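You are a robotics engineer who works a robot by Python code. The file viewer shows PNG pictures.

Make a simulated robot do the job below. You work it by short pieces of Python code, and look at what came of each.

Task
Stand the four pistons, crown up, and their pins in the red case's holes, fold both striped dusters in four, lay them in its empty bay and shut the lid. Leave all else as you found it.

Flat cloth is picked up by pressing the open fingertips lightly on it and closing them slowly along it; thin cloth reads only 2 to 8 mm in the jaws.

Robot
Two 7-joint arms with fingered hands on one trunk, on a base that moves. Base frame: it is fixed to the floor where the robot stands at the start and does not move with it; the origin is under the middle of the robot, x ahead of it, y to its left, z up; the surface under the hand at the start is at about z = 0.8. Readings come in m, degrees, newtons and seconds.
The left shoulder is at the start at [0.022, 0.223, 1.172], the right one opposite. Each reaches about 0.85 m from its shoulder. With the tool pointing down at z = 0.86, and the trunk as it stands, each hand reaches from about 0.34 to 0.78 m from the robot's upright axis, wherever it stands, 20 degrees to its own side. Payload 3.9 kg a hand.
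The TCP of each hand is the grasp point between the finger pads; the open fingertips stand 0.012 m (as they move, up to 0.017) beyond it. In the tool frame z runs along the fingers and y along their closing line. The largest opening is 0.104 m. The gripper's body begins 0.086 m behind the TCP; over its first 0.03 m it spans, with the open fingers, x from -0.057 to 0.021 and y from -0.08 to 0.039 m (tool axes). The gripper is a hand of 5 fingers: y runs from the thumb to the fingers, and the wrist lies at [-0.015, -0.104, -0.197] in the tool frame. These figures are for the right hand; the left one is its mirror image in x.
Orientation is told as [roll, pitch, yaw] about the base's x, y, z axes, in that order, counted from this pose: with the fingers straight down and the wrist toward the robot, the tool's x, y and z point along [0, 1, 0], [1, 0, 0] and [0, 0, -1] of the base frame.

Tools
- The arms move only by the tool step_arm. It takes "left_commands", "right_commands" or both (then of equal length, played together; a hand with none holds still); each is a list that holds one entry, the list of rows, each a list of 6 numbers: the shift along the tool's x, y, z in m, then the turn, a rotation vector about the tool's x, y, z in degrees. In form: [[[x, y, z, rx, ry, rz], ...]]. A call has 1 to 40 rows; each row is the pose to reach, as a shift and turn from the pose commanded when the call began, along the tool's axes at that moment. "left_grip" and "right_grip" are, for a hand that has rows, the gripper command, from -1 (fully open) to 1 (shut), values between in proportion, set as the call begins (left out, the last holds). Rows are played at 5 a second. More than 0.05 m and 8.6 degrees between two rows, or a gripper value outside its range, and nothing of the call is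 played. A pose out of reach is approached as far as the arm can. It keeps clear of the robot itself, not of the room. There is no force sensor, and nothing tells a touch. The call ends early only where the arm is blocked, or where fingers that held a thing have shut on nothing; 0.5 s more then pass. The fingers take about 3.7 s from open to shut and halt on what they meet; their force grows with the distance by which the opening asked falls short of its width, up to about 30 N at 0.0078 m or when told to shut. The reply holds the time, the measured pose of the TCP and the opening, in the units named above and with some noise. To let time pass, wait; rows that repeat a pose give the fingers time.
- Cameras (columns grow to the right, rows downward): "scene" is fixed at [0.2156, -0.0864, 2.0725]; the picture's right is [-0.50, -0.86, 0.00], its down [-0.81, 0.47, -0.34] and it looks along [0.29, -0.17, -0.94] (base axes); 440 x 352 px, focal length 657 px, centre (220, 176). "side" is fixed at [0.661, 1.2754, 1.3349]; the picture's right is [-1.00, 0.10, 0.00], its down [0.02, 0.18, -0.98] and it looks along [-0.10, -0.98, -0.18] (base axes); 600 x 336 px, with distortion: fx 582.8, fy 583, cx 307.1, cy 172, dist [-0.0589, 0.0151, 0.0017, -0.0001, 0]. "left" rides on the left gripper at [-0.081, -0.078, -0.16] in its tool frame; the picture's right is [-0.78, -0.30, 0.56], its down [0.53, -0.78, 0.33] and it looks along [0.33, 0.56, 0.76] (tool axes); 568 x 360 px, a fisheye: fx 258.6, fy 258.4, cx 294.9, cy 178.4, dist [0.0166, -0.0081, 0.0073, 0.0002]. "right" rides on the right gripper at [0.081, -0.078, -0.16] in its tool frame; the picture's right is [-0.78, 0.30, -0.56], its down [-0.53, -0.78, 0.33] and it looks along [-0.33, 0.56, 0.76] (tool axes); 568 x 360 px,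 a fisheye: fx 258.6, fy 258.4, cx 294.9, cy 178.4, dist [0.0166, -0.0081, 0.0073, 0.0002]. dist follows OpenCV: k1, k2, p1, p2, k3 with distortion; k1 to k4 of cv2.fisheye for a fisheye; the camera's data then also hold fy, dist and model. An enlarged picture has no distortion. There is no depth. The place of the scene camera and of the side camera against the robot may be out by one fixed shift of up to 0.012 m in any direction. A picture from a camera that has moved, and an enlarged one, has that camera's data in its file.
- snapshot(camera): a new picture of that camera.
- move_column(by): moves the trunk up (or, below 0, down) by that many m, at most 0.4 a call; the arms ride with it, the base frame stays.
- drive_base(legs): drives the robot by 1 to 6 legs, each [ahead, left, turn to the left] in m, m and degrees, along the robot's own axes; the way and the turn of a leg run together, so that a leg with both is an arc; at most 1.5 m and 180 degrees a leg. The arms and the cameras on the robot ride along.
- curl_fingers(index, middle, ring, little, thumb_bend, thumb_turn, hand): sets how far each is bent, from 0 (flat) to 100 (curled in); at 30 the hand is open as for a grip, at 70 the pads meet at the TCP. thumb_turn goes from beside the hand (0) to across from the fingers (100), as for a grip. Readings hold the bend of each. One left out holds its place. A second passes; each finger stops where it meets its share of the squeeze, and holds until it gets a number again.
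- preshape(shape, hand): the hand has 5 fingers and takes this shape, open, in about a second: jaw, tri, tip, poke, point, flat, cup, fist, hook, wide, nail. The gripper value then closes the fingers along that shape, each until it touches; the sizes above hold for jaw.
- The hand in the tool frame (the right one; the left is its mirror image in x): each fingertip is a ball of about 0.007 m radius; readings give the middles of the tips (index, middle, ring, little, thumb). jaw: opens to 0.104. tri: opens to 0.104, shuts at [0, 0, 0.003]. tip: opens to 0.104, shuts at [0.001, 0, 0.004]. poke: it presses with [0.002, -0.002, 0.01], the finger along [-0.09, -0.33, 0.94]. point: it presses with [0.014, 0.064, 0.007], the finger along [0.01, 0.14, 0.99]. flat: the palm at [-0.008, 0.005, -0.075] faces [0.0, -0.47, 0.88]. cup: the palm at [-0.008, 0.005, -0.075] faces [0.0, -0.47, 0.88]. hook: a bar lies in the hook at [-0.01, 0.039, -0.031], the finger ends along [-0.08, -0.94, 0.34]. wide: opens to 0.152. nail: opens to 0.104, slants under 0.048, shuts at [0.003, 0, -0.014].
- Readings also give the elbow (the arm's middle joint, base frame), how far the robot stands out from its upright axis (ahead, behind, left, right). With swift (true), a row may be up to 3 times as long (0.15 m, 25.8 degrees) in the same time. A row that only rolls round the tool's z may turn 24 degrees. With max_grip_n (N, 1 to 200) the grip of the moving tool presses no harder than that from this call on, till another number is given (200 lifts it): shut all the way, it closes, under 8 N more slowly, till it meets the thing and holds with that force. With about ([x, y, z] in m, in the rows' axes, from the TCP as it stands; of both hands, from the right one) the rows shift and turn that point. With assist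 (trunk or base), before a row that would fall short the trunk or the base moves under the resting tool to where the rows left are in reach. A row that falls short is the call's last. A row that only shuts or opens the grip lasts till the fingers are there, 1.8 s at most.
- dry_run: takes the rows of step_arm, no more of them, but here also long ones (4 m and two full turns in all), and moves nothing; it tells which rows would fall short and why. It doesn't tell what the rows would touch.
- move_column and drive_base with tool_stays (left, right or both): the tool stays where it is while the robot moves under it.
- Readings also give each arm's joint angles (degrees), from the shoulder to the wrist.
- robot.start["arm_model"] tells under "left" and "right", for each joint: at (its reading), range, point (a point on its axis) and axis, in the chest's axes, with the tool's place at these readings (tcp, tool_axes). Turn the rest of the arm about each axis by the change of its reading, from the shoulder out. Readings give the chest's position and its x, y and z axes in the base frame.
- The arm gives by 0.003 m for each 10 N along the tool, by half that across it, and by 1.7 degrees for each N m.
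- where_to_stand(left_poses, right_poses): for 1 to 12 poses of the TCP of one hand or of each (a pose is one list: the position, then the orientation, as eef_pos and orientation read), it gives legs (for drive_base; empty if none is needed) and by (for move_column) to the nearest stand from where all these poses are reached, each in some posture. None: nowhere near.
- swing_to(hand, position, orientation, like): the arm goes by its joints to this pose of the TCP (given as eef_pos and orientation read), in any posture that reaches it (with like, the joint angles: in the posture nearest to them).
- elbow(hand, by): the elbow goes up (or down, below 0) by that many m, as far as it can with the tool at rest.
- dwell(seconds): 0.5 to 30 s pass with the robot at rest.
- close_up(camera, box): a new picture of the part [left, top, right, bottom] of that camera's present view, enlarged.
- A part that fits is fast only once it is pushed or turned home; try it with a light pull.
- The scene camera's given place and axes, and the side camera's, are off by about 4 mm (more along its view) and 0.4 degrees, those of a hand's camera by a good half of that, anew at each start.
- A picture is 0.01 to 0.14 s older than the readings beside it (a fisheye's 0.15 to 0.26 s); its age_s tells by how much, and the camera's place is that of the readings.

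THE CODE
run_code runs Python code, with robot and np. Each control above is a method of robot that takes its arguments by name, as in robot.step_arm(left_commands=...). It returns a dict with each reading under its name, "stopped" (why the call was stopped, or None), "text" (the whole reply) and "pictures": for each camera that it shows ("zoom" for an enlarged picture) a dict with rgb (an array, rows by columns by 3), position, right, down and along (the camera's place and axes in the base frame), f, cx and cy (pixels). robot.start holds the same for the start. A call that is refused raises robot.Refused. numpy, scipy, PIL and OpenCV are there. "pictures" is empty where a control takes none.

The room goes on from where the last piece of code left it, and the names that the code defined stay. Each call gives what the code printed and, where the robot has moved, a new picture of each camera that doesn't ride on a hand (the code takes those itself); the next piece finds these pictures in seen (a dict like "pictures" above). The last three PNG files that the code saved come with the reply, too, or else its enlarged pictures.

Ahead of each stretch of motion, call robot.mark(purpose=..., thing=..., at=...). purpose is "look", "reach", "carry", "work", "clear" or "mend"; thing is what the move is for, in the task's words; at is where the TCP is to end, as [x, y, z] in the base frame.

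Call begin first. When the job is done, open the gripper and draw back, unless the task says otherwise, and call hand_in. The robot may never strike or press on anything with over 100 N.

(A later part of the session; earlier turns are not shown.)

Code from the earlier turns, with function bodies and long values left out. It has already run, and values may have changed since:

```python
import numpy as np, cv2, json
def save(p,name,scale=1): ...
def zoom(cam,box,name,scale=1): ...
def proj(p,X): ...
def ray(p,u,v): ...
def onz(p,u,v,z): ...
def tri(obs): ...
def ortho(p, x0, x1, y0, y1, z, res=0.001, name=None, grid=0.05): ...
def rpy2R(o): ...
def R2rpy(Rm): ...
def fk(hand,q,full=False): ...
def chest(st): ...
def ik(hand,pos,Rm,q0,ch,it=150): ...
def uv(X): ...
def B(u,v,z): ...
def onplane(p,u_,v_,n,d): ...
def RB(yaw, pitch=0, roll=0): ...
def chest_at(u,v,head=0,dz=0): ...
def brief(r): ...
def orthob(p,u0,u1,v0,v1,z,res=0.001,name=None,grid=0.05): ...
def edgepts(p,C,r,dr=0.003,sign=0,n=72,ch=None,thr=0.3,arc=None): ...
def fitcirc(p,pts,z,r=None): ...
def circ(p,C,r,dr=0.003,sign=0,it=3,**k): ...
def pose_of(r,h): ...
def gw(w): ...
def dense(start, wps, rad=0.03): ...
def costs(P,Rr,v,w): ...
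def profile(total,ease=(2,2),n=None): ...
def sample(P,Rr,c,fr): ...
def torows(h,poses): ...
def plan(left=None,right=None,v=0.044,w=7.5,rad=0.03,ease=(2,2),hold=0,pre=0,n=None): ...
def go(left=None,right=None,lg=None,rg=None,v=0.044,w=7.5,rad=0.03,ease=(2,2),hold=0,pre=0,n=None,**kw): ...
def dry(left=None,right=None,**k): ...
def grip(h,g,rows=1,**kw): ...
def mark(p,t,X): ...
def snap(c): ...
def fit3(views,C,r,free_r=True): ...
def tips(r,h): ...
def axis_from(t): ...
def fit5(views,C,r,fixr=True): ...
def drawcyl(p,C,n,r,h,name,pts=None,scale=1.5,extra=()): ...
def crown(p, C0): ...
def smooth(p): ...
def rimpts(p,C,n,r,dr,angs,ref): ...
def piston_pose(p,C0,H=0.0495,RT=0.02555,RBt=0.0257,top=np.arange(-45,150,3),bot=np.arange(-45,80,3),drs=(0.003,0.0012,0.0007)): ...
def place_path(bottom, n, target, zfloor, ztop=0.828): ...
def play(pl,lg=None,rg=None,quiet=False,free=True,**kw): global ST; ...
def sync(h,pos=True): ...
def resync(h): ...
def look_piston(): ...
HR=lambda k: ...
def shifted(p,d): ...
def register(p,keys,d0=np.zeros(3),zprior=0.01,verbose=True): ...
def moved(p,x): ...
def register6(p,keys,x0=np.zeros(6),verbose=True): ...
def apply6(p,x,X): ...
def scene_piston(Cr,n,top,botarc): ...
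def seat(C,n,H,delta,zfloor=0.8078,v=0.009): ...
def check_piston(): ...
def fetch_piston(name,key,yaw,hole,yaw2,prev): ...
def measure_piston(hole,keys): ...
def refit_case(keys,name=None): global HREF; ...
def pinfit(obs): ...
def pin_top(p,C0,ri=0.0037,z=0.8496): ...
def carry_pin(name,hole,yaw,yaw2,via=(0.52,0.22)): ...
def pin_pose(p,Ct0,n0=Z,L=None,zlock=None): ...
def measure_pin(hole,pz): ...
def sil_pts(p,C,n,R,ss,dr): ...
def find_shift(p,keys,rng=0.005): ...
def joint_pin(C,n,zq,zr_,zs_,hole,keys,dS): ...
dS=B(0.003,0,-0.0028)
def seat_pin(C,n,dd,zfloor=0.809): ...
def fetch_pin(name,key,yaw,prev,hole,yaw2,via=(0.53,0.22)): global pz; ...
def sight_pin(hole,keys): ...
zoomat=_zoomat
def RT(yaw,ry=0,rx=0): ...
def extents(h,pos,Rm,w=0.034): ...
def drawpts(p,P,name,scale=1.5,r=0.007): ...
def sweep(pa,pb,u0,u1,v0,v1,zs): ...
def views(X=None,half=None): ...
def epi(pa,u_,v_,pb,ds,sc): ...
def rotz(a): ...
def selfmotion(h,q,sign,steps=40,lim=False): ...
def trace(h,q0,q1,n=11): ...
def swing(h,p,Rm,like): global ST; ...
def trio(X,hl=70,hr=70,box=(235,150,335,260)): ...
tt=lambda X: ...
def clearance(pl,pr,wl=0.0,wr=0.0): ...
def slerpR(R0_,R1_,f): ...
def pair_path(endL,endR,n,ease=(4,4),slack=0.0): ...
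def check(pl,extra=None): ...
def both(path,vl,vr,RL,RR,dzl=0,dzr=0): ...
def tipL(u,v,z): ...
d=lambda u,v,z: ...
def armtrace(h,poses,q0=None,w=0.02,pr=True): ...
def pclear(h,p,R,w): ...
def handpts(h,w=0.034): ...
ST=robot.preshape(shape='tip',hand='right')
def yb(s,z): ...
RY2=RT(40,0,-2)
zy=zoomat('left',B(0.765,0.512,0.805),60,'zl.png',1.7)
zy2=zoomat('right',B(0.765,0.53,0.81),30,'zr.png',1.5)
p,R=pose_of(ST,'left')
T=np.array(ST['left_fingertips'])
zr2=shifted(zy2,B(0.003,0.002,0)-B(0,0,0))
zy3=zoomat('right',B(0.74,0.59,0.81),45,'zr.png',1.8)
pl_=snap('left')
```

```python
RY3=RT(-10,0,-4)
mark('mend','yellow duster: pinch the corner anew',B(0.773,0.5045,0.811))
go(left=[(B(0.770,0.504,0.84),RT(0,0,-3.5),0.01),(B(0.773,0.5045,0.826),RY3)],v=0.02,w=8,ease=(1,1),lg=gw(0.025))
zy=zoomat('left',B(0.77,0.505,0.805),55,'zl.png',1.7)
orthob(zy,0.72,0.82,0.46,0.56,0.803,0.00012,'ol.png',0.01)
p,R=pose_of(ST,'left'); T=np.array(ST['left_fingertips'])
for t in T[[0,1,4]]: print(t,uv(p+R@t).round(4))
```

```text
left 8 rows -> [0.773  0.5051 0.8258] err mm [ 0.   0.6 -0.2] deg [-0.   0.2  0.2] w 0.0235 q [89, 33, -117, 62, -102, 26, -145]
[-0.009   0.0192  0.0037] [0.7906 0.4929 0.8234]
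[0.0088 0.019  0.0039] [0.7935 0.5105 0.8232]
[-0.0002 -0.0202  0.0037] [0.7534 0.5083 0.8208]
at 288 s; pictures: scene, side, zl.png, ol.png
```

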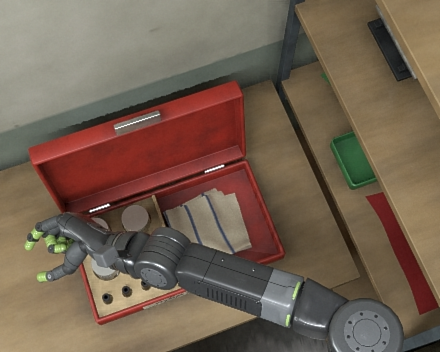

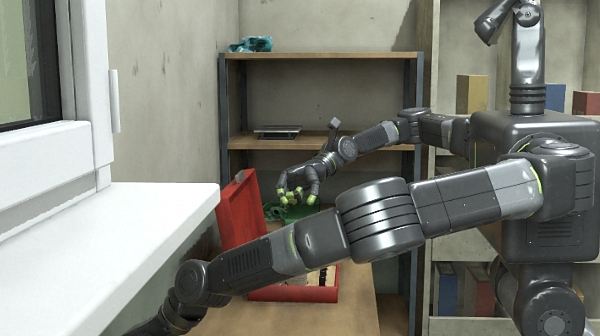

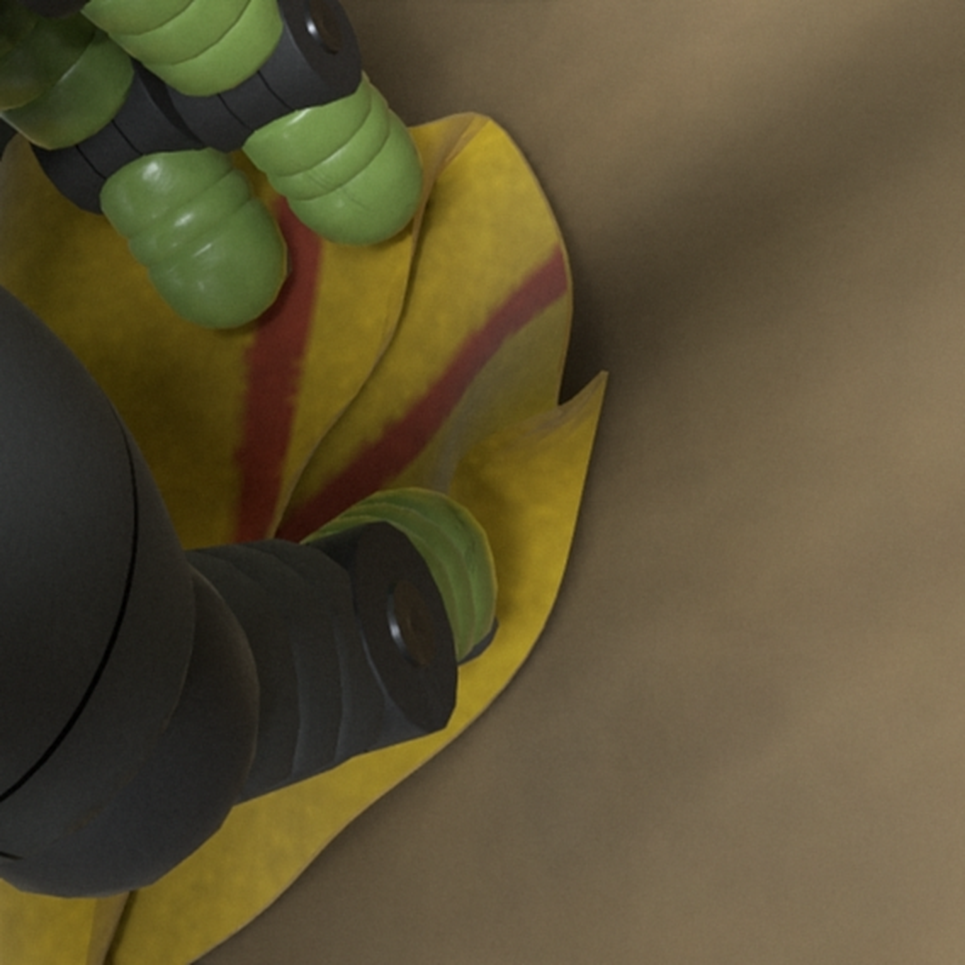

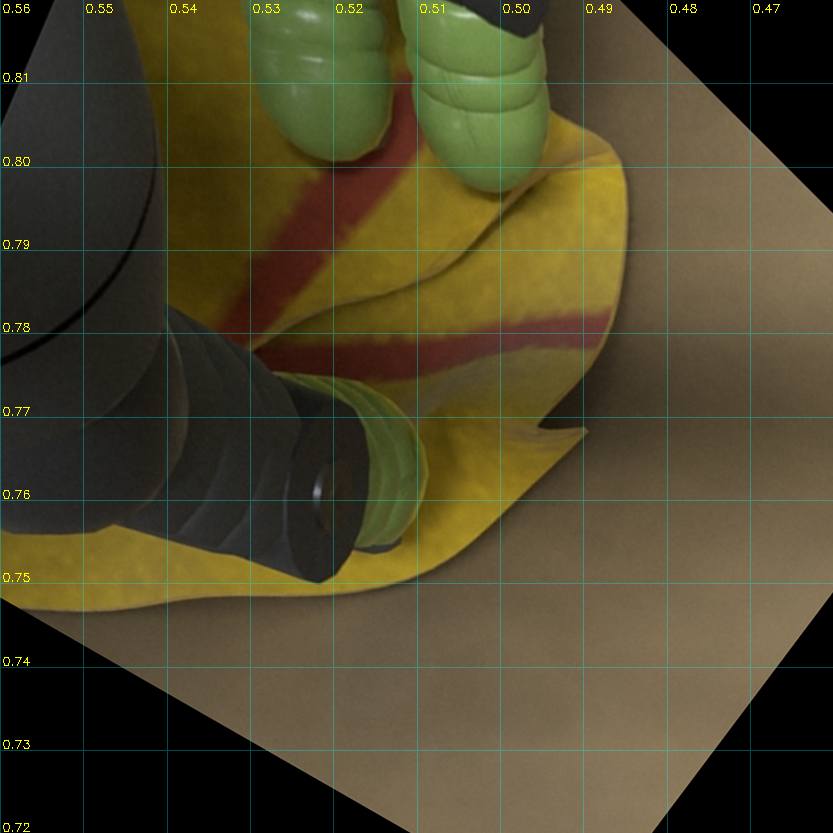

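```python
RY3=RT(-10,0,-2.5); Pq=B(0.7765,0.506,0.809)
play({'left':[(B(0.7755,0.5055,0.818),RY3),(B(0.7765,0.506,0.812),RY3),(Pq,RY3)]},free=False)
p,R=pose_of(ST,'left'); T=np.array(ST['left_fingertips'])
for t in T[[0,1,4]]: print(t,uv(p+R@t).round(4))
zy=zoomat('left',B(0.773,0.505,0.805),55,'zl.png',1.5)
play({'left':[(Pq,RY3)]*6},lg=1,max_grip_n=15,free=False)
zy=zoomat('left',B(0.773,0.505,0.81),55,'zl2.png',1.5)
zy2=zoomat('right',B(0.772,0.51,0.81),22,'zr.png',1.5)
p,R=pose_of(ST,'left'); T=np.array(ST['left_fingertips'])
for t in T[[0,1,4]]: print(t,uv(p+R@t).round(4))
print(np.linalg.norm(T[0]-T[4]), np.linalg.norm(T[1]-T[4]))
```

```text
left 3 rows -> [0.7768 0.5059 0.8129] err mm [ 0.3 -0.1  3.9] deg [-0.  -0.4  0.2] w 0.0239 q [88, 30, -118, 57, -97, 25, -150]
[-0.009   0.0192  0.0037] [0.7944 0.4937 0.8102]
[0.0088 0.019  0.0039] [0.7972 0.5113 0.81  ]
[-0.0002 -0.0202  0.0037] [0.7571 0.5091 0.8082]
left 6 rows -> [0.7781 0.5055 0.8129] err mm [ 1.6 -0.5  3.9] deg [-0.3  0.   0.2] w 0.0 q [87, 30, -117, 56, -95, 26, -152]
[-0.0064  0.0001  0.0028] [0.7773 0.4991 0.8101]
[ 0.0083 -0.0006  0.0046] [0.7792 0.5137 0.8082]
[ 0.     -0.005   0.0035] [0.7734 0.5063 0.8092]
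0.008213403679352428 0.009458329662260668
at 292 s; pictures: scene, side, zl.png, zl2.png, zr.png
```

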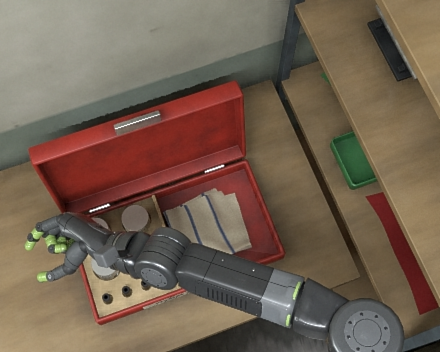

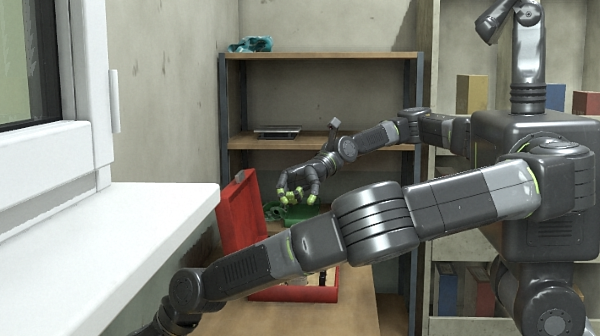

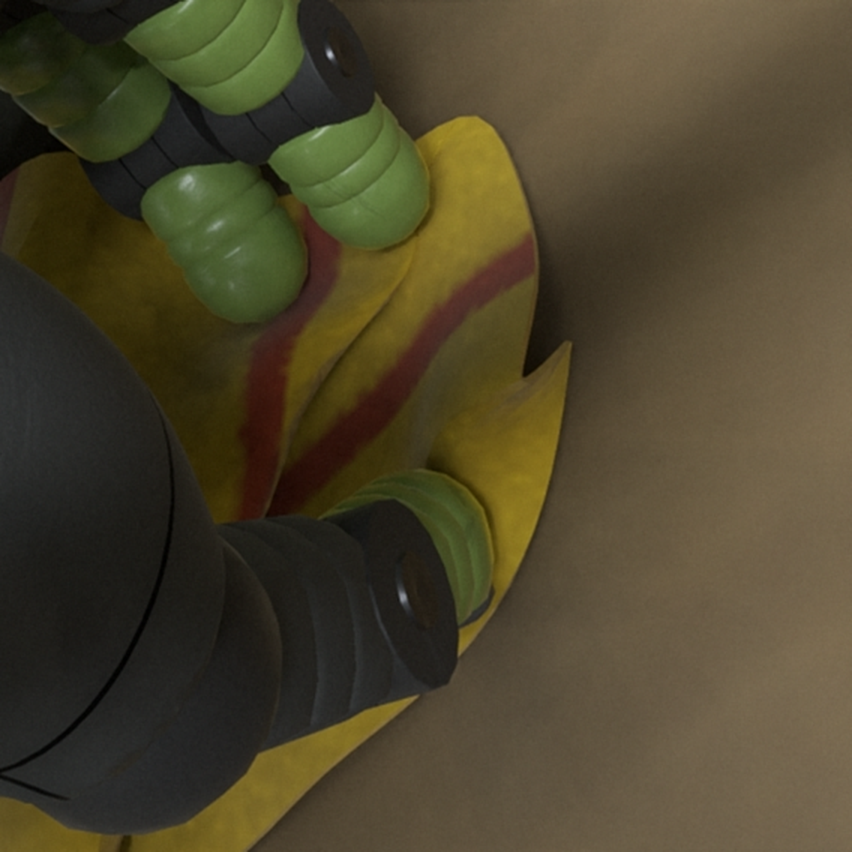

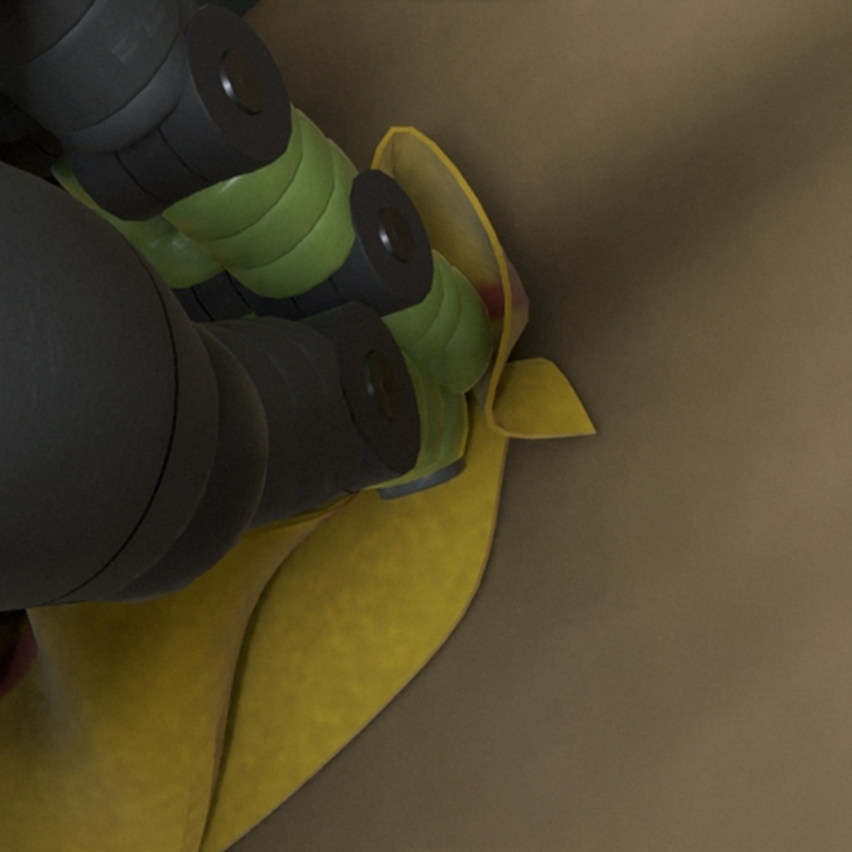

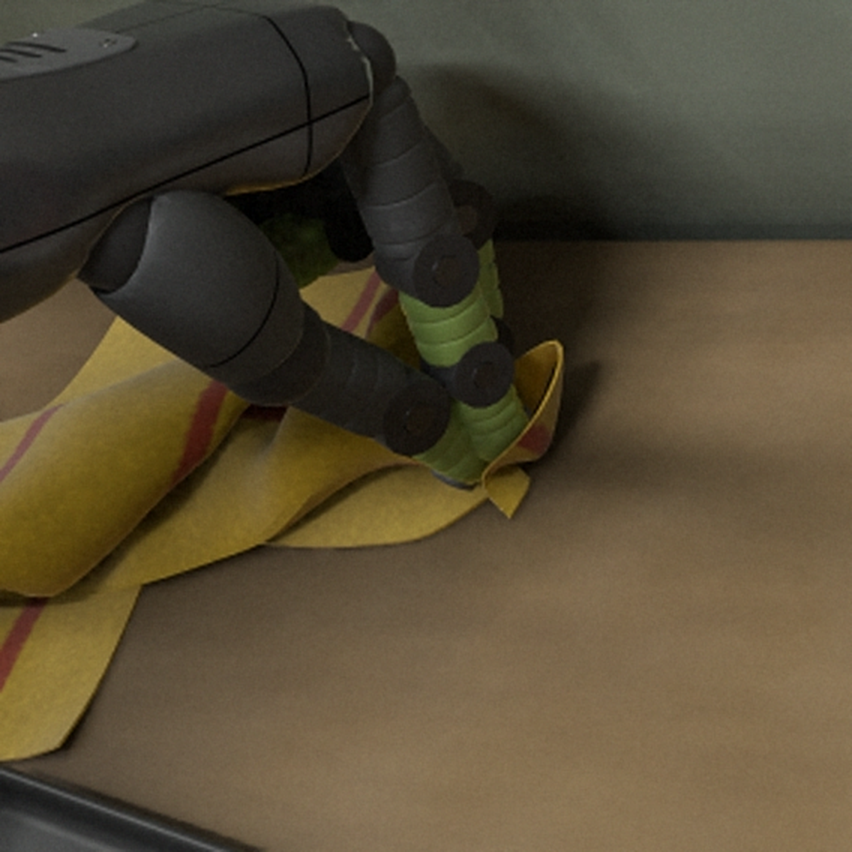

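```python
RY4=RT(25,0,0)
armtrace('left',[(B(0.735,0.545,0.875),RY4),(B(0.755,0.60,0.815),RY4)],w=0.066)
mark('mend','yellow duster: grip the roll instead',B(0.755,0.60,0.815))
go(left=[(B(0.773,0.506,0.84),RY3,0.015),(B(0.735,0.545,0.885),RY4)],v=0.025,w=7,ease=(1,2),lg=gw(0.066),free=False)
zy=zoomat('left',B(0.755,0.59,0.81),75,'zl.png',1.7)
zy2=zoomat('right',B(0.75,0.59,0.81),40,'zr.png',1.7)
orthob(zy,0.66,0.84,0.46,0.70,0.815,0.00025,'ol.png',0.02)
```

```text
[0.735 0.545 0.875] e 0.0 q [100, 35, -123, 75, -117, 52, -97] elb [0.4  0.66 1.2 ] hand [0.584 0.417 0.864] [0.799 0.61  1.122]
[0.755 0.6   0.815] e 0.0 q [91, 34, -123, 61, -115, 41, -105] elb [0.4  0.65 1.16] hand [0.604 0.472 0.804] [0.819 0.665 1.062]
left 8 rows -> [0.7354 0.5448 0.8846] err mm [ 0.4 -0.2 -0.4] deg [ 0.1 -0.1  0.2] w 0.0648 q [101, 36, -122, 76, -117, 53, -98]
at 294 s; pictures: scene, side, zl.png, zr.png, ol.png
```

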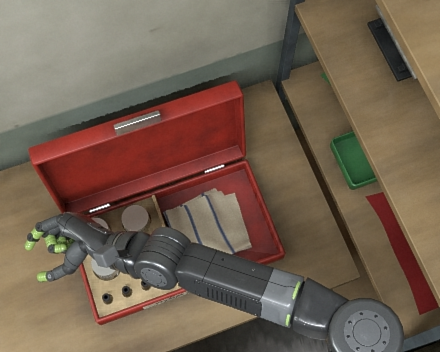

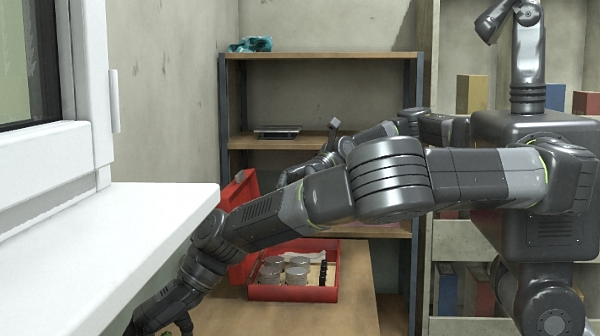

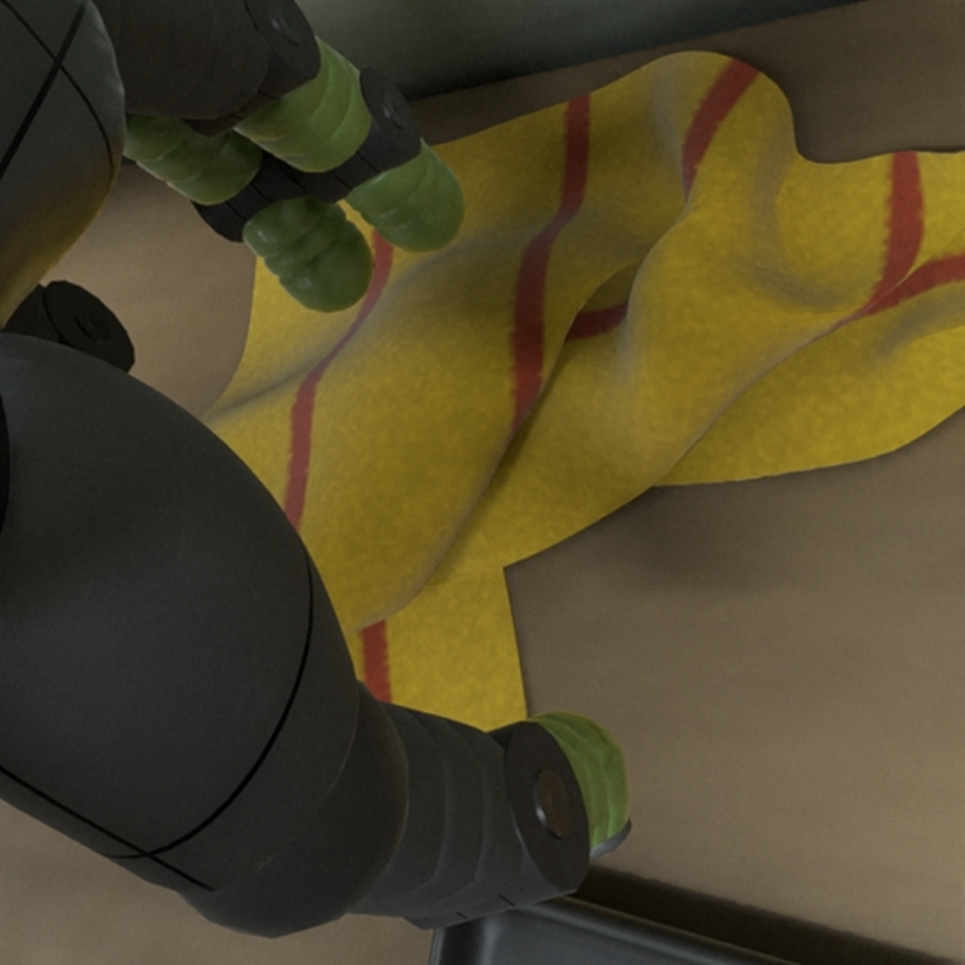

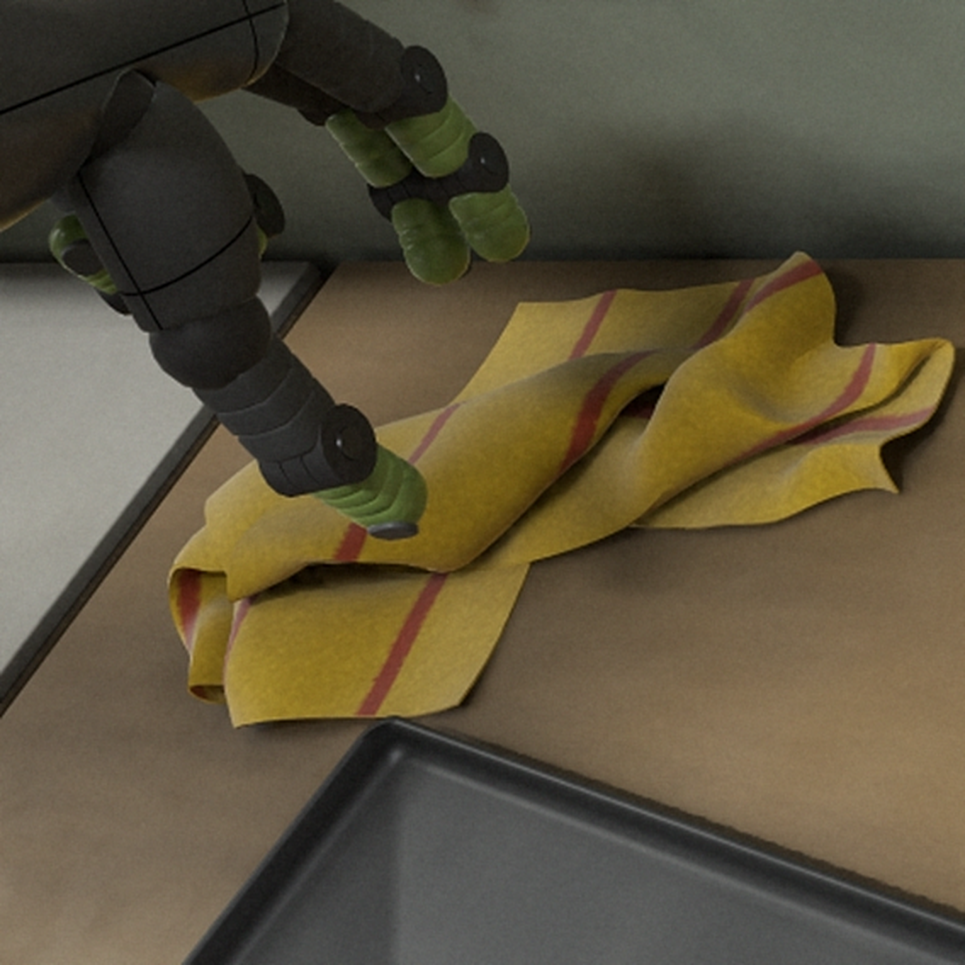

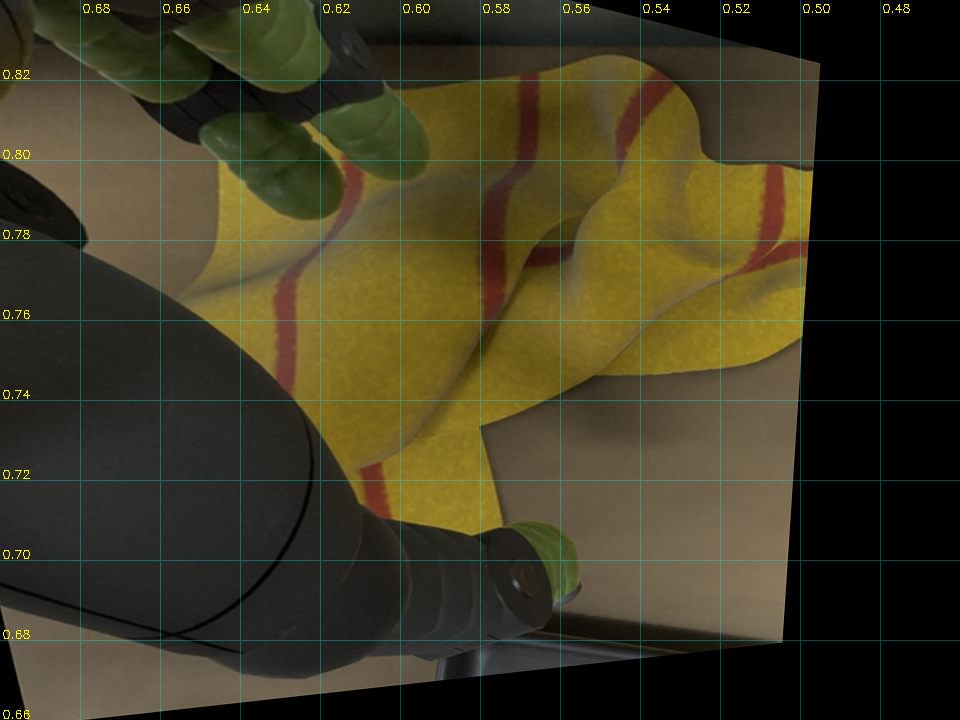

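```python
zr2=shifted(zy2,B(0.003,0.002,0)-B(0,0,0))
def match(pa,pts,pb,curve,sa=1.7,sb=1.7):
    C=np.array(curve,float); tt=np.linspace(0,len(C)-1,80); Cx=np.interp(tt,range(len(C)),C[:,0]); Cy=np.interp(tt,range(len(C)),C[:,1])
    for a in pts:
        best=min(((tri([(pa,a[0]/sa,a[1]/sa),(pb,x/sb,y/sb)]),x,y) for x,y in zip(Cx,Cy)),key=lambda t:t[0][1][0])
        print(a,uv(best[0][0]).round(4),round(best[0][1][0],4),round(best[1]),round(best[2]))
print('s4'); match(zy,[(525,400),(528,340),(533,270),(555,225)],zr2,[(565,468),(582,435),(595,405),(615,375),(645,354)])
print('s5'); match(zy,[(295,510),(300,440),(310,385)],zr2,[(345,560),(360,525),(415,455),(435,428),(456,405)])
for nm,a,b in [('s5 edge?',(503,567),(528,564)),('s4 edge',(580,97),(747,282)),('x',(652,487),(635,525))]:
    X,r=tri([(zy,a[0]/1.7,a[1]/1.7),(zr2,b[0]/1.7,b[1]/1.7)]); print(nm,uv(X).round(4),np.round(r,4))
```

```text
s4
(525, 400) [0.7642 0.5795 0.8109] 0.0 573 453
(528, 340) [0.7746 0.5775 0.8141] 0.0 591 413
(533, 270) [0.788  0.5769 0.8142] 0.0001 619 372
(555, 225) [0.7961 0.5736 0.8128] 0.0009 645 354
s5
(295, 510) [0.7439 0.6233 0.8213] 0.0002 391 485
(300, 440) [0.758  0.6252 0.8193] 0.0 422 446
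(310, 385) [0.769  0.6244 0.8187] 0.0001 447 414
s5 edge? [0.7374 0.5898 0.7978] [0.0016 0.0016]
s4 edge [0.8339 0.5786 0.7945] [0.0015 0.0015]
x [0.7506 0.5588 0.7989] [0.0014 0.0014]
at 294 s; pictures: none, as the robot has not moved
```

```python
RY5=RT(30,0,-1); Pq=B(0.757,0.603,0.8175)
print(extents('left',Pq,RY5,0.06))
go(left=[(B(0.752,0.596,0.855),RY5,0.02),(Pq,RY5)],v=0.025,ease=(1,2),lg=gw(0.06),free=False)
zy=zoomat('left',Pq,70,'zl.png',1.5)
play({'left':[(Pq,RY5)]*11},lg=1,max_grip_n=20,free=False)
zy=zoomat('left',Pq,70,'zl2.png',1.5)
zy2=zoomat('right',Pq,35,'zr.png',1.5)
T=np.array(ST['left_fingertips']); print(T[[0,1,4]],np.linalg.norm(T[0]-T[4]), np.linalg.norm(T[1]-T[4]))
```

```text
(array([0.606, 0.47 , 0.807]), array([0.816, 0.668, 1.063]))
left 6 rows -> [0.7572 0.6034 0.8173] err mm [ 0.2  0.4 -0.2] deg [-0.2  0.2 -0.1] w 0.059 q [91, 34, -122, 61, -118, 45, -100]
left 11 rows -> [0.7573 0.603  0.8178] err mm [0.3 0.  0.3] deg [-0.2  0.2 -0.1] w 0.0 q [91, 34, -122, 61, -117, 45, -100]
[[-0.0105  0.0026  0.0038]
 [ 0.0082  0.0047  0.0052]
 [ 0.0012 -0.0112  0.004 ]] 0.018093368951082604 0.017414074767268
at 301 s; pictures: scene, side, zl.png, zl2.png, zr.png
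```

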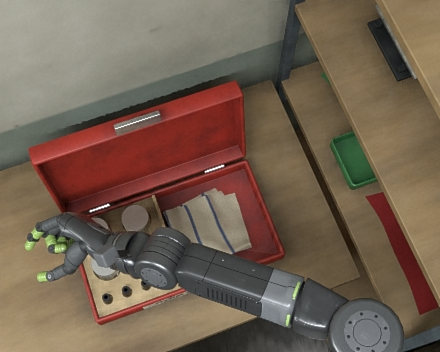

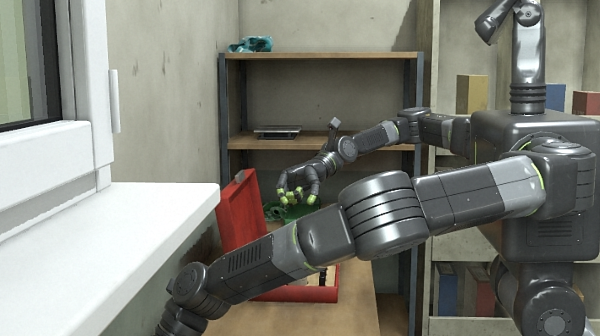

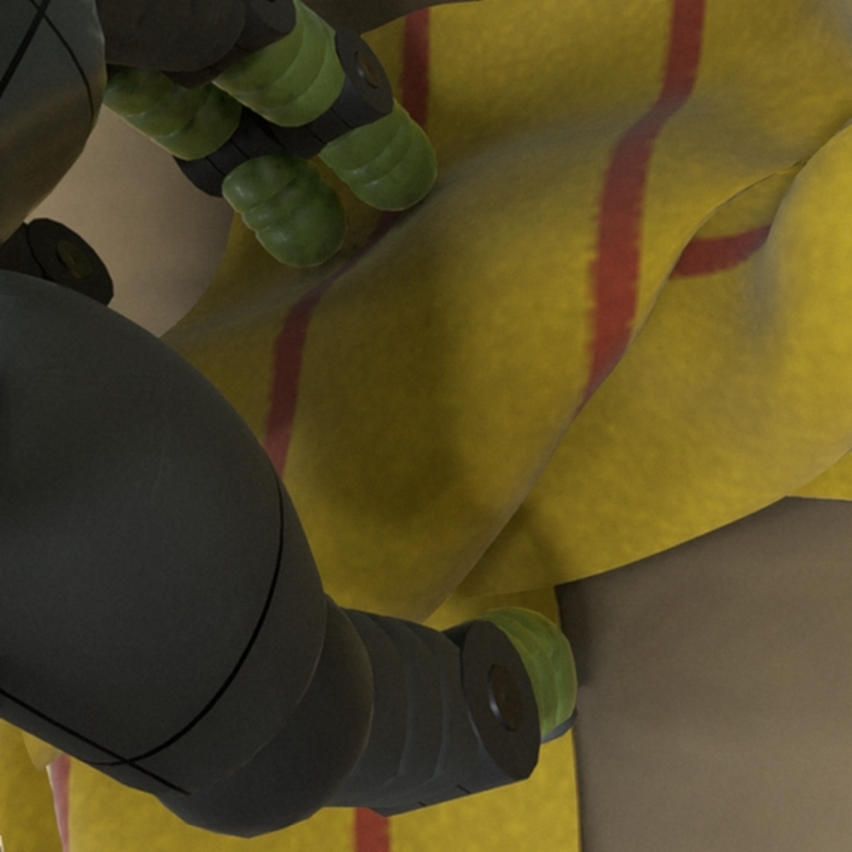

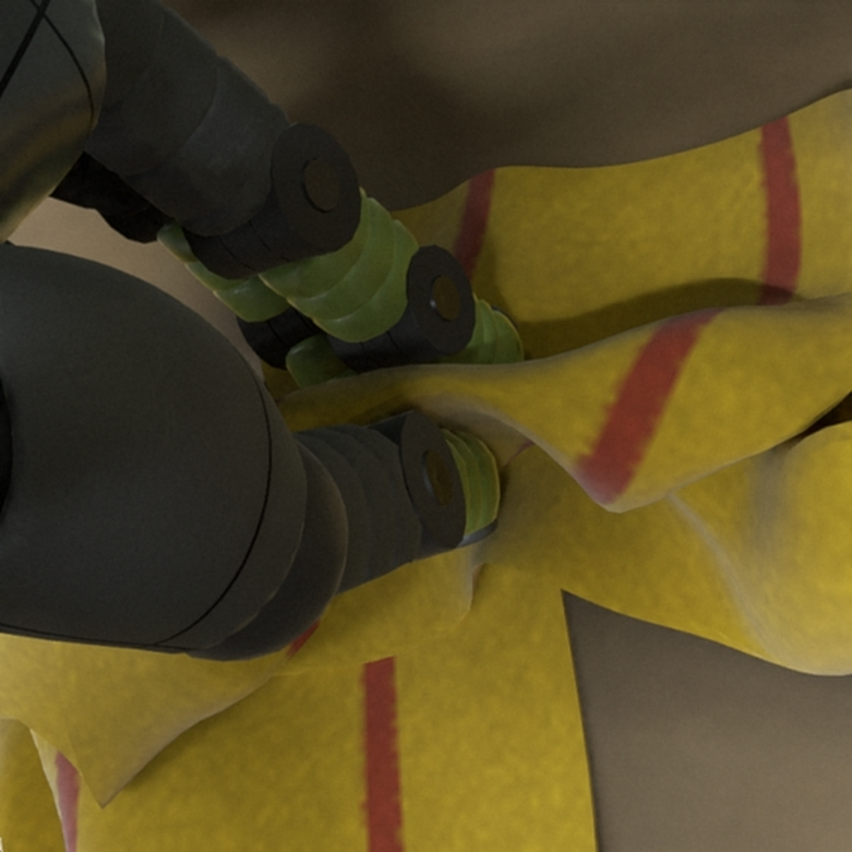

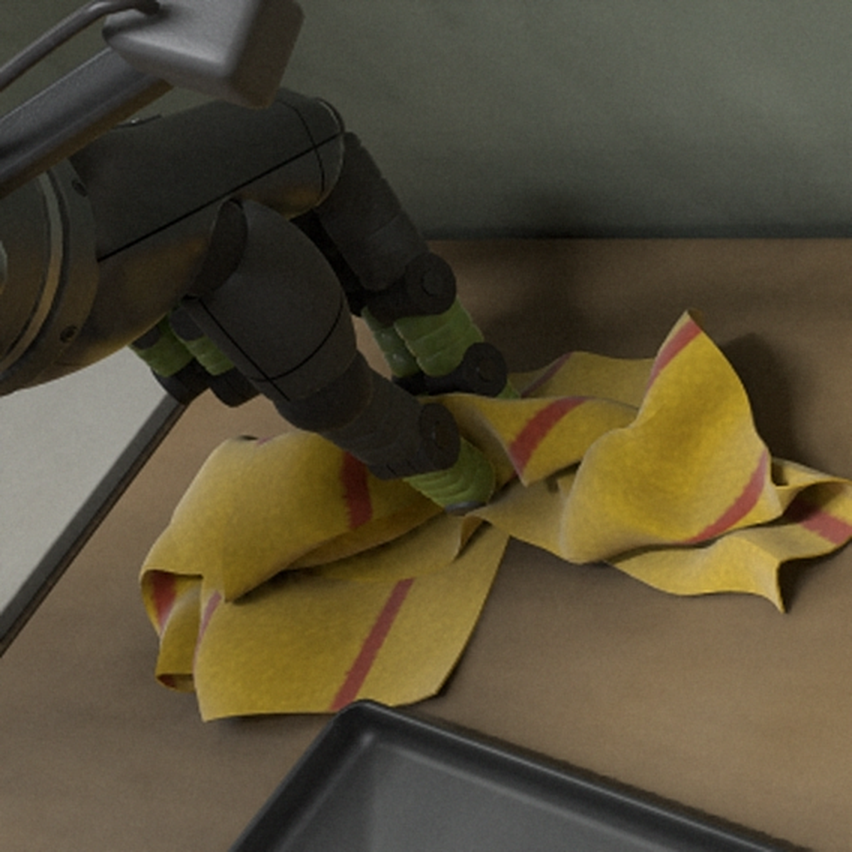

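```python
def sillclear(poses):
    q=np.array(ST['left_joint angles'],float); ch=chest(ST); out=[]
    for p,R in poses:
        q,e,el=ik('left',p,R,q,ch); wr=p+R@np.array([0.015,-0.104,-0.197])
        X=np.array([uv(el+(wr-el)*f) for f in np.linspace(0,1,12)]); r=np.linspace(0.07,0.05,12)
        P=handpts('left',0); X=np.vstack([X,[uv(p+R@t[:3]) for t in P]]); r=np.r_[r,P[:,3]]
        d=np.maximum(np.maximum(np.array([0.62,0.56,1.14])-X,X-np.array([1,2,1.18])),0)
        out.append(round(float((np.linalg.norm(d,axis=1)-r).min()),3))
    return out,np.round(q)
RH=RT(30,0,0)
pl=plan(left=[(B(0.75,0.585,0.862),RY5,0.025),(B(0.735,0.46,0.90),RH,0.06),(B(0.68,0.38,1.10),RH,0.08),(B(0.57,0.32,1.24),RH)],v=0.034,ease=(2,7))
print(len(pl['left']),sillclear(pl['left'])); check(pl)
```

```text
22 ([0.032, 0.016, 0.003, 0.003, 0.015, 0.028, 0.043, 0.054, 0.068, 0.085, 0.094, 0.104, 0.116, 0.129, 0.144, 0.157, 0.17, 0.183, 0.195, 0.203, 0.208, 0.21], array([136.,  17., -99.,  88., -86., 101., -86.]))
min clearance 0.213
every row is in reach
at 301 s; pictures: scene, side
```

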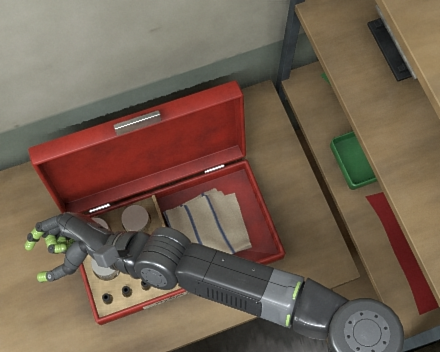

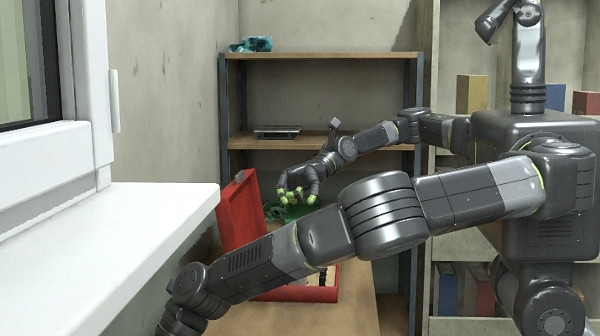

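```python
pl=plan(left=[(B(0.75,0.575,0.838),RY5,0.02),(B(0.735,0.455,0.865),RH,0.05),(B(0.68,0.38,1.10),RH,0.08),(B(0.57,0.32,1.24),RH)],v=0.034,ease=(2,7))
sc=sillclear(pl['left']); print(len(pl['left']),min(sc[0]))
assert min(sc[0])>0.02
mark('carry','yellow duster: lift it to hang',B(0.57,0.32,1.24))
play(pl,free=False)
ps_=snap('side'); pr_=snap('right'); save(pr_,'r.png',2)
z3=zoomat('side',B(0.57,0.32,1.10),110,'zs.png',1.7)
pl_=snap('left'); save(pl_,'l.png',2)
```

```text
22 0.021
left 22 rows -> [0.5705 0.3203 1.2398] err mm [ 0.5  0.3 -0.2] deg [-0.1  0.3 -0.1] w 0.0 q [137, 17, -100, 88, -84, 100, -86]
at 308 s; pictures: scene, side, r.png, zs.png, l.png
```

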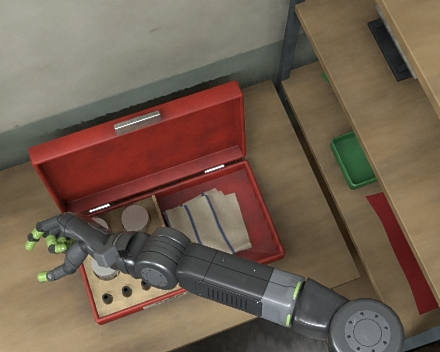

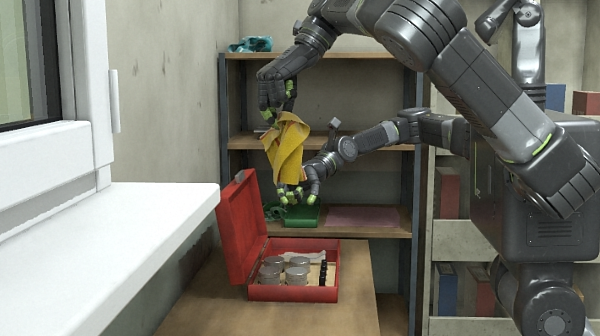

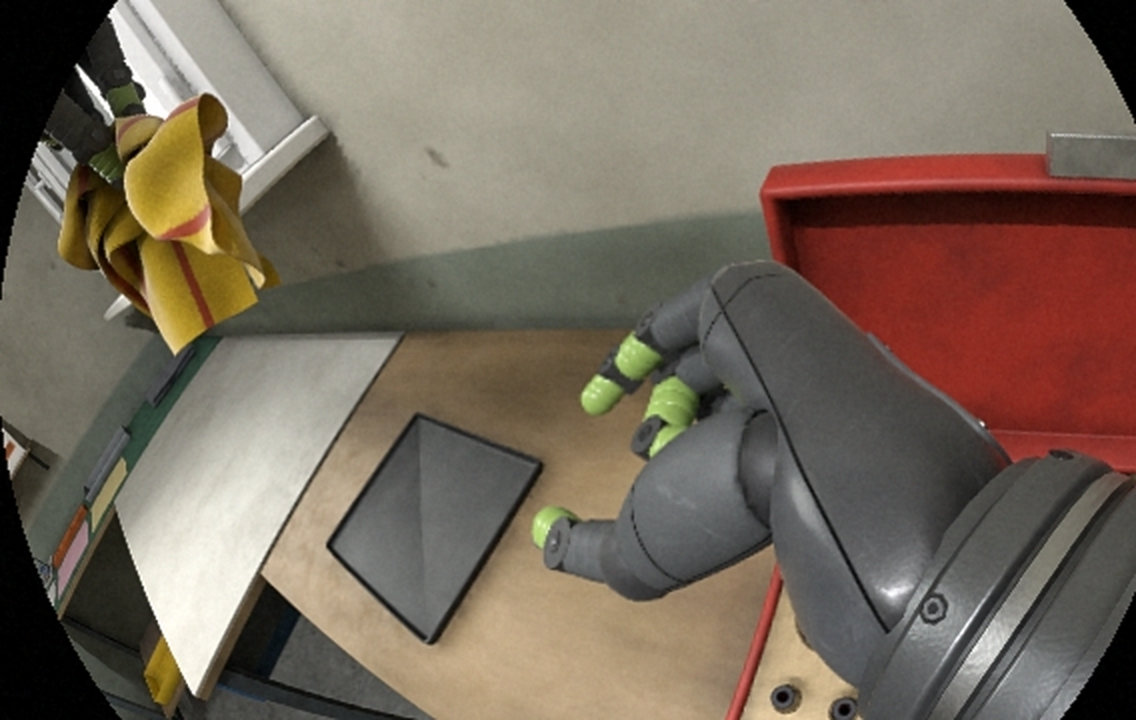

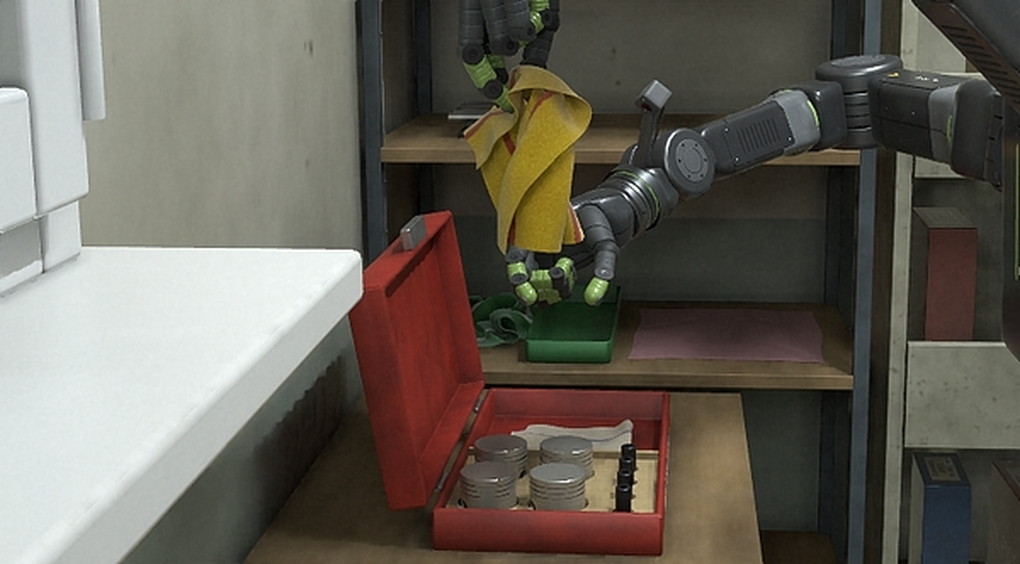

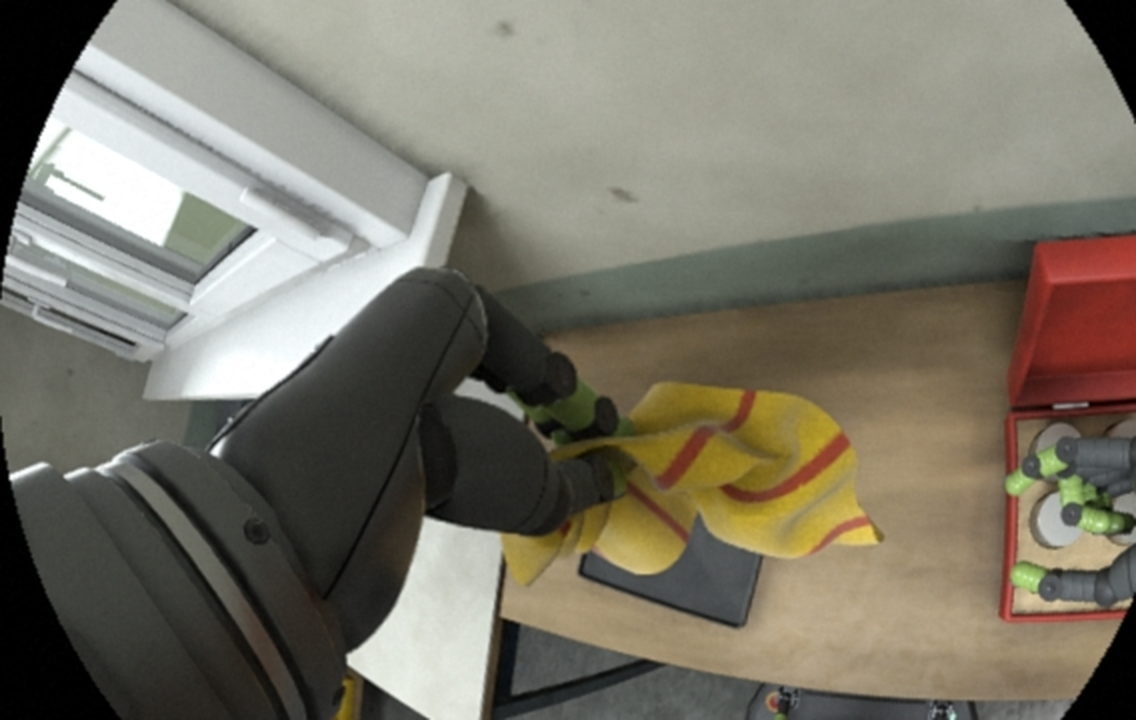

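```python
zl=zoom('left',[290,170,460,320],'zl.png',1.7)
zr=zoom('right',[20,35,160,185],'zr.png',1.7)
zs=zoomat('side',B(0.57,0.32,1.17),45,'zs.png',1.8)
```

```text
at 310 s; pictures: zl.png, zr.png, zs.png
```

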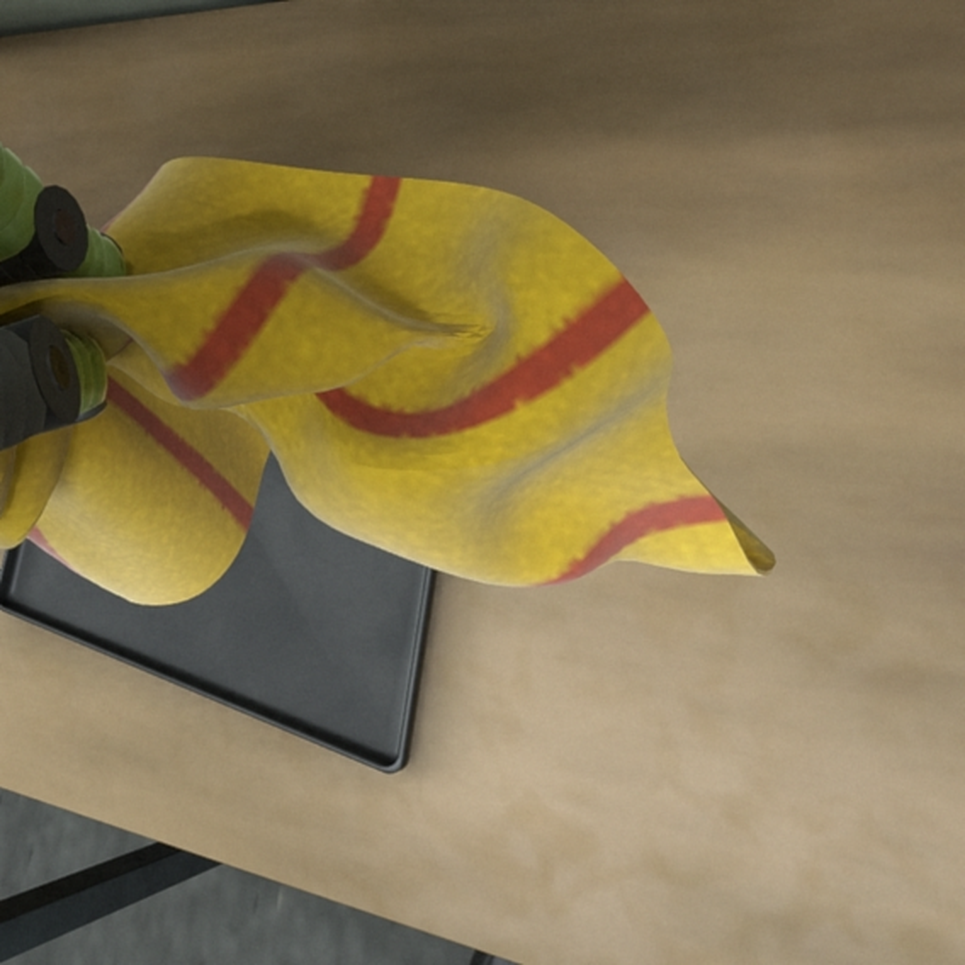

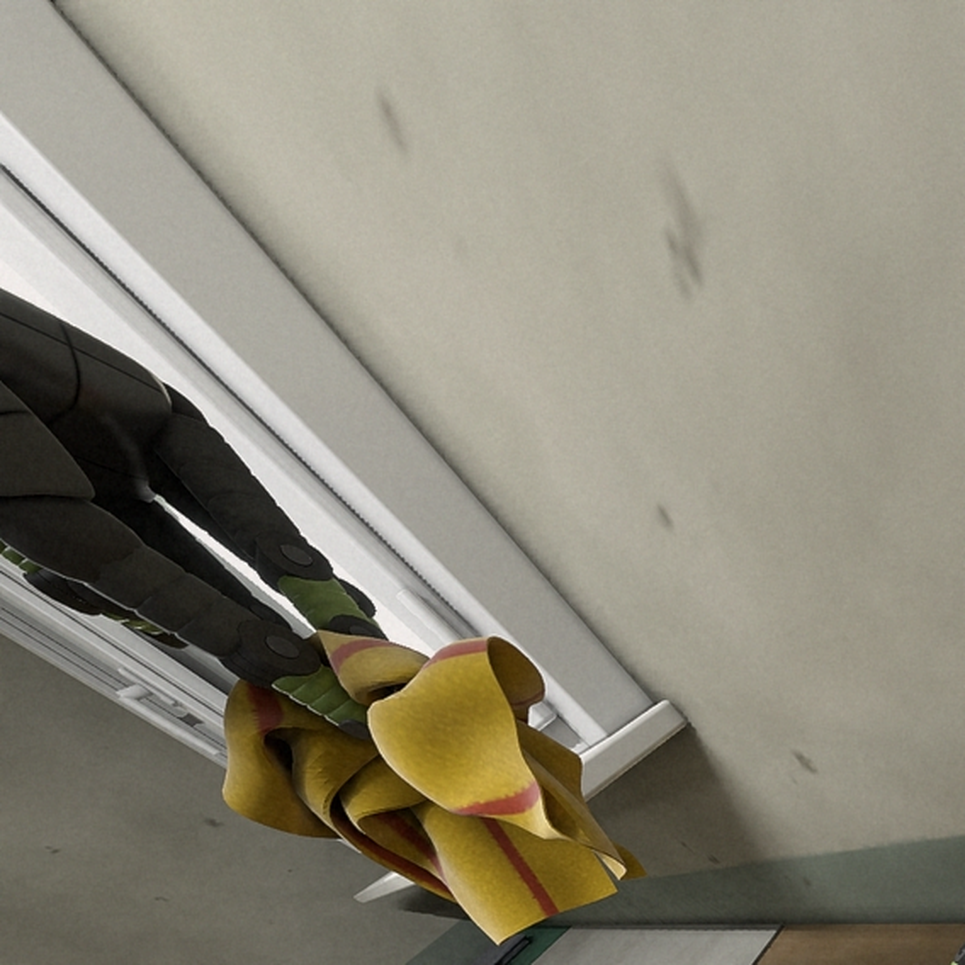

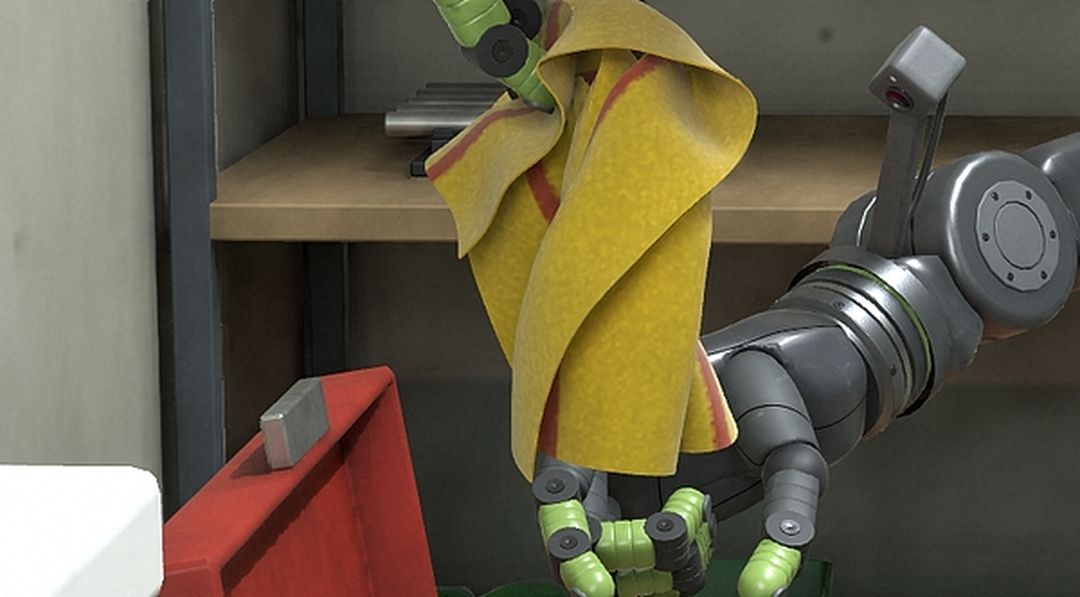

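```python
zr=zoom('right',[65,85,150,180],'zr.png',1.7)
zs=zoomat('side',B(0.57,0.30,1.15),38,'zs.png',1.8)
zs_=shifted(zs,dS)
zb=zoomat('scene',B(0.57,0.22,1.15),60,'zb.png',1.8)
```

```text
at 310 s; pictures: zr.png, zs.png, zb.png
```

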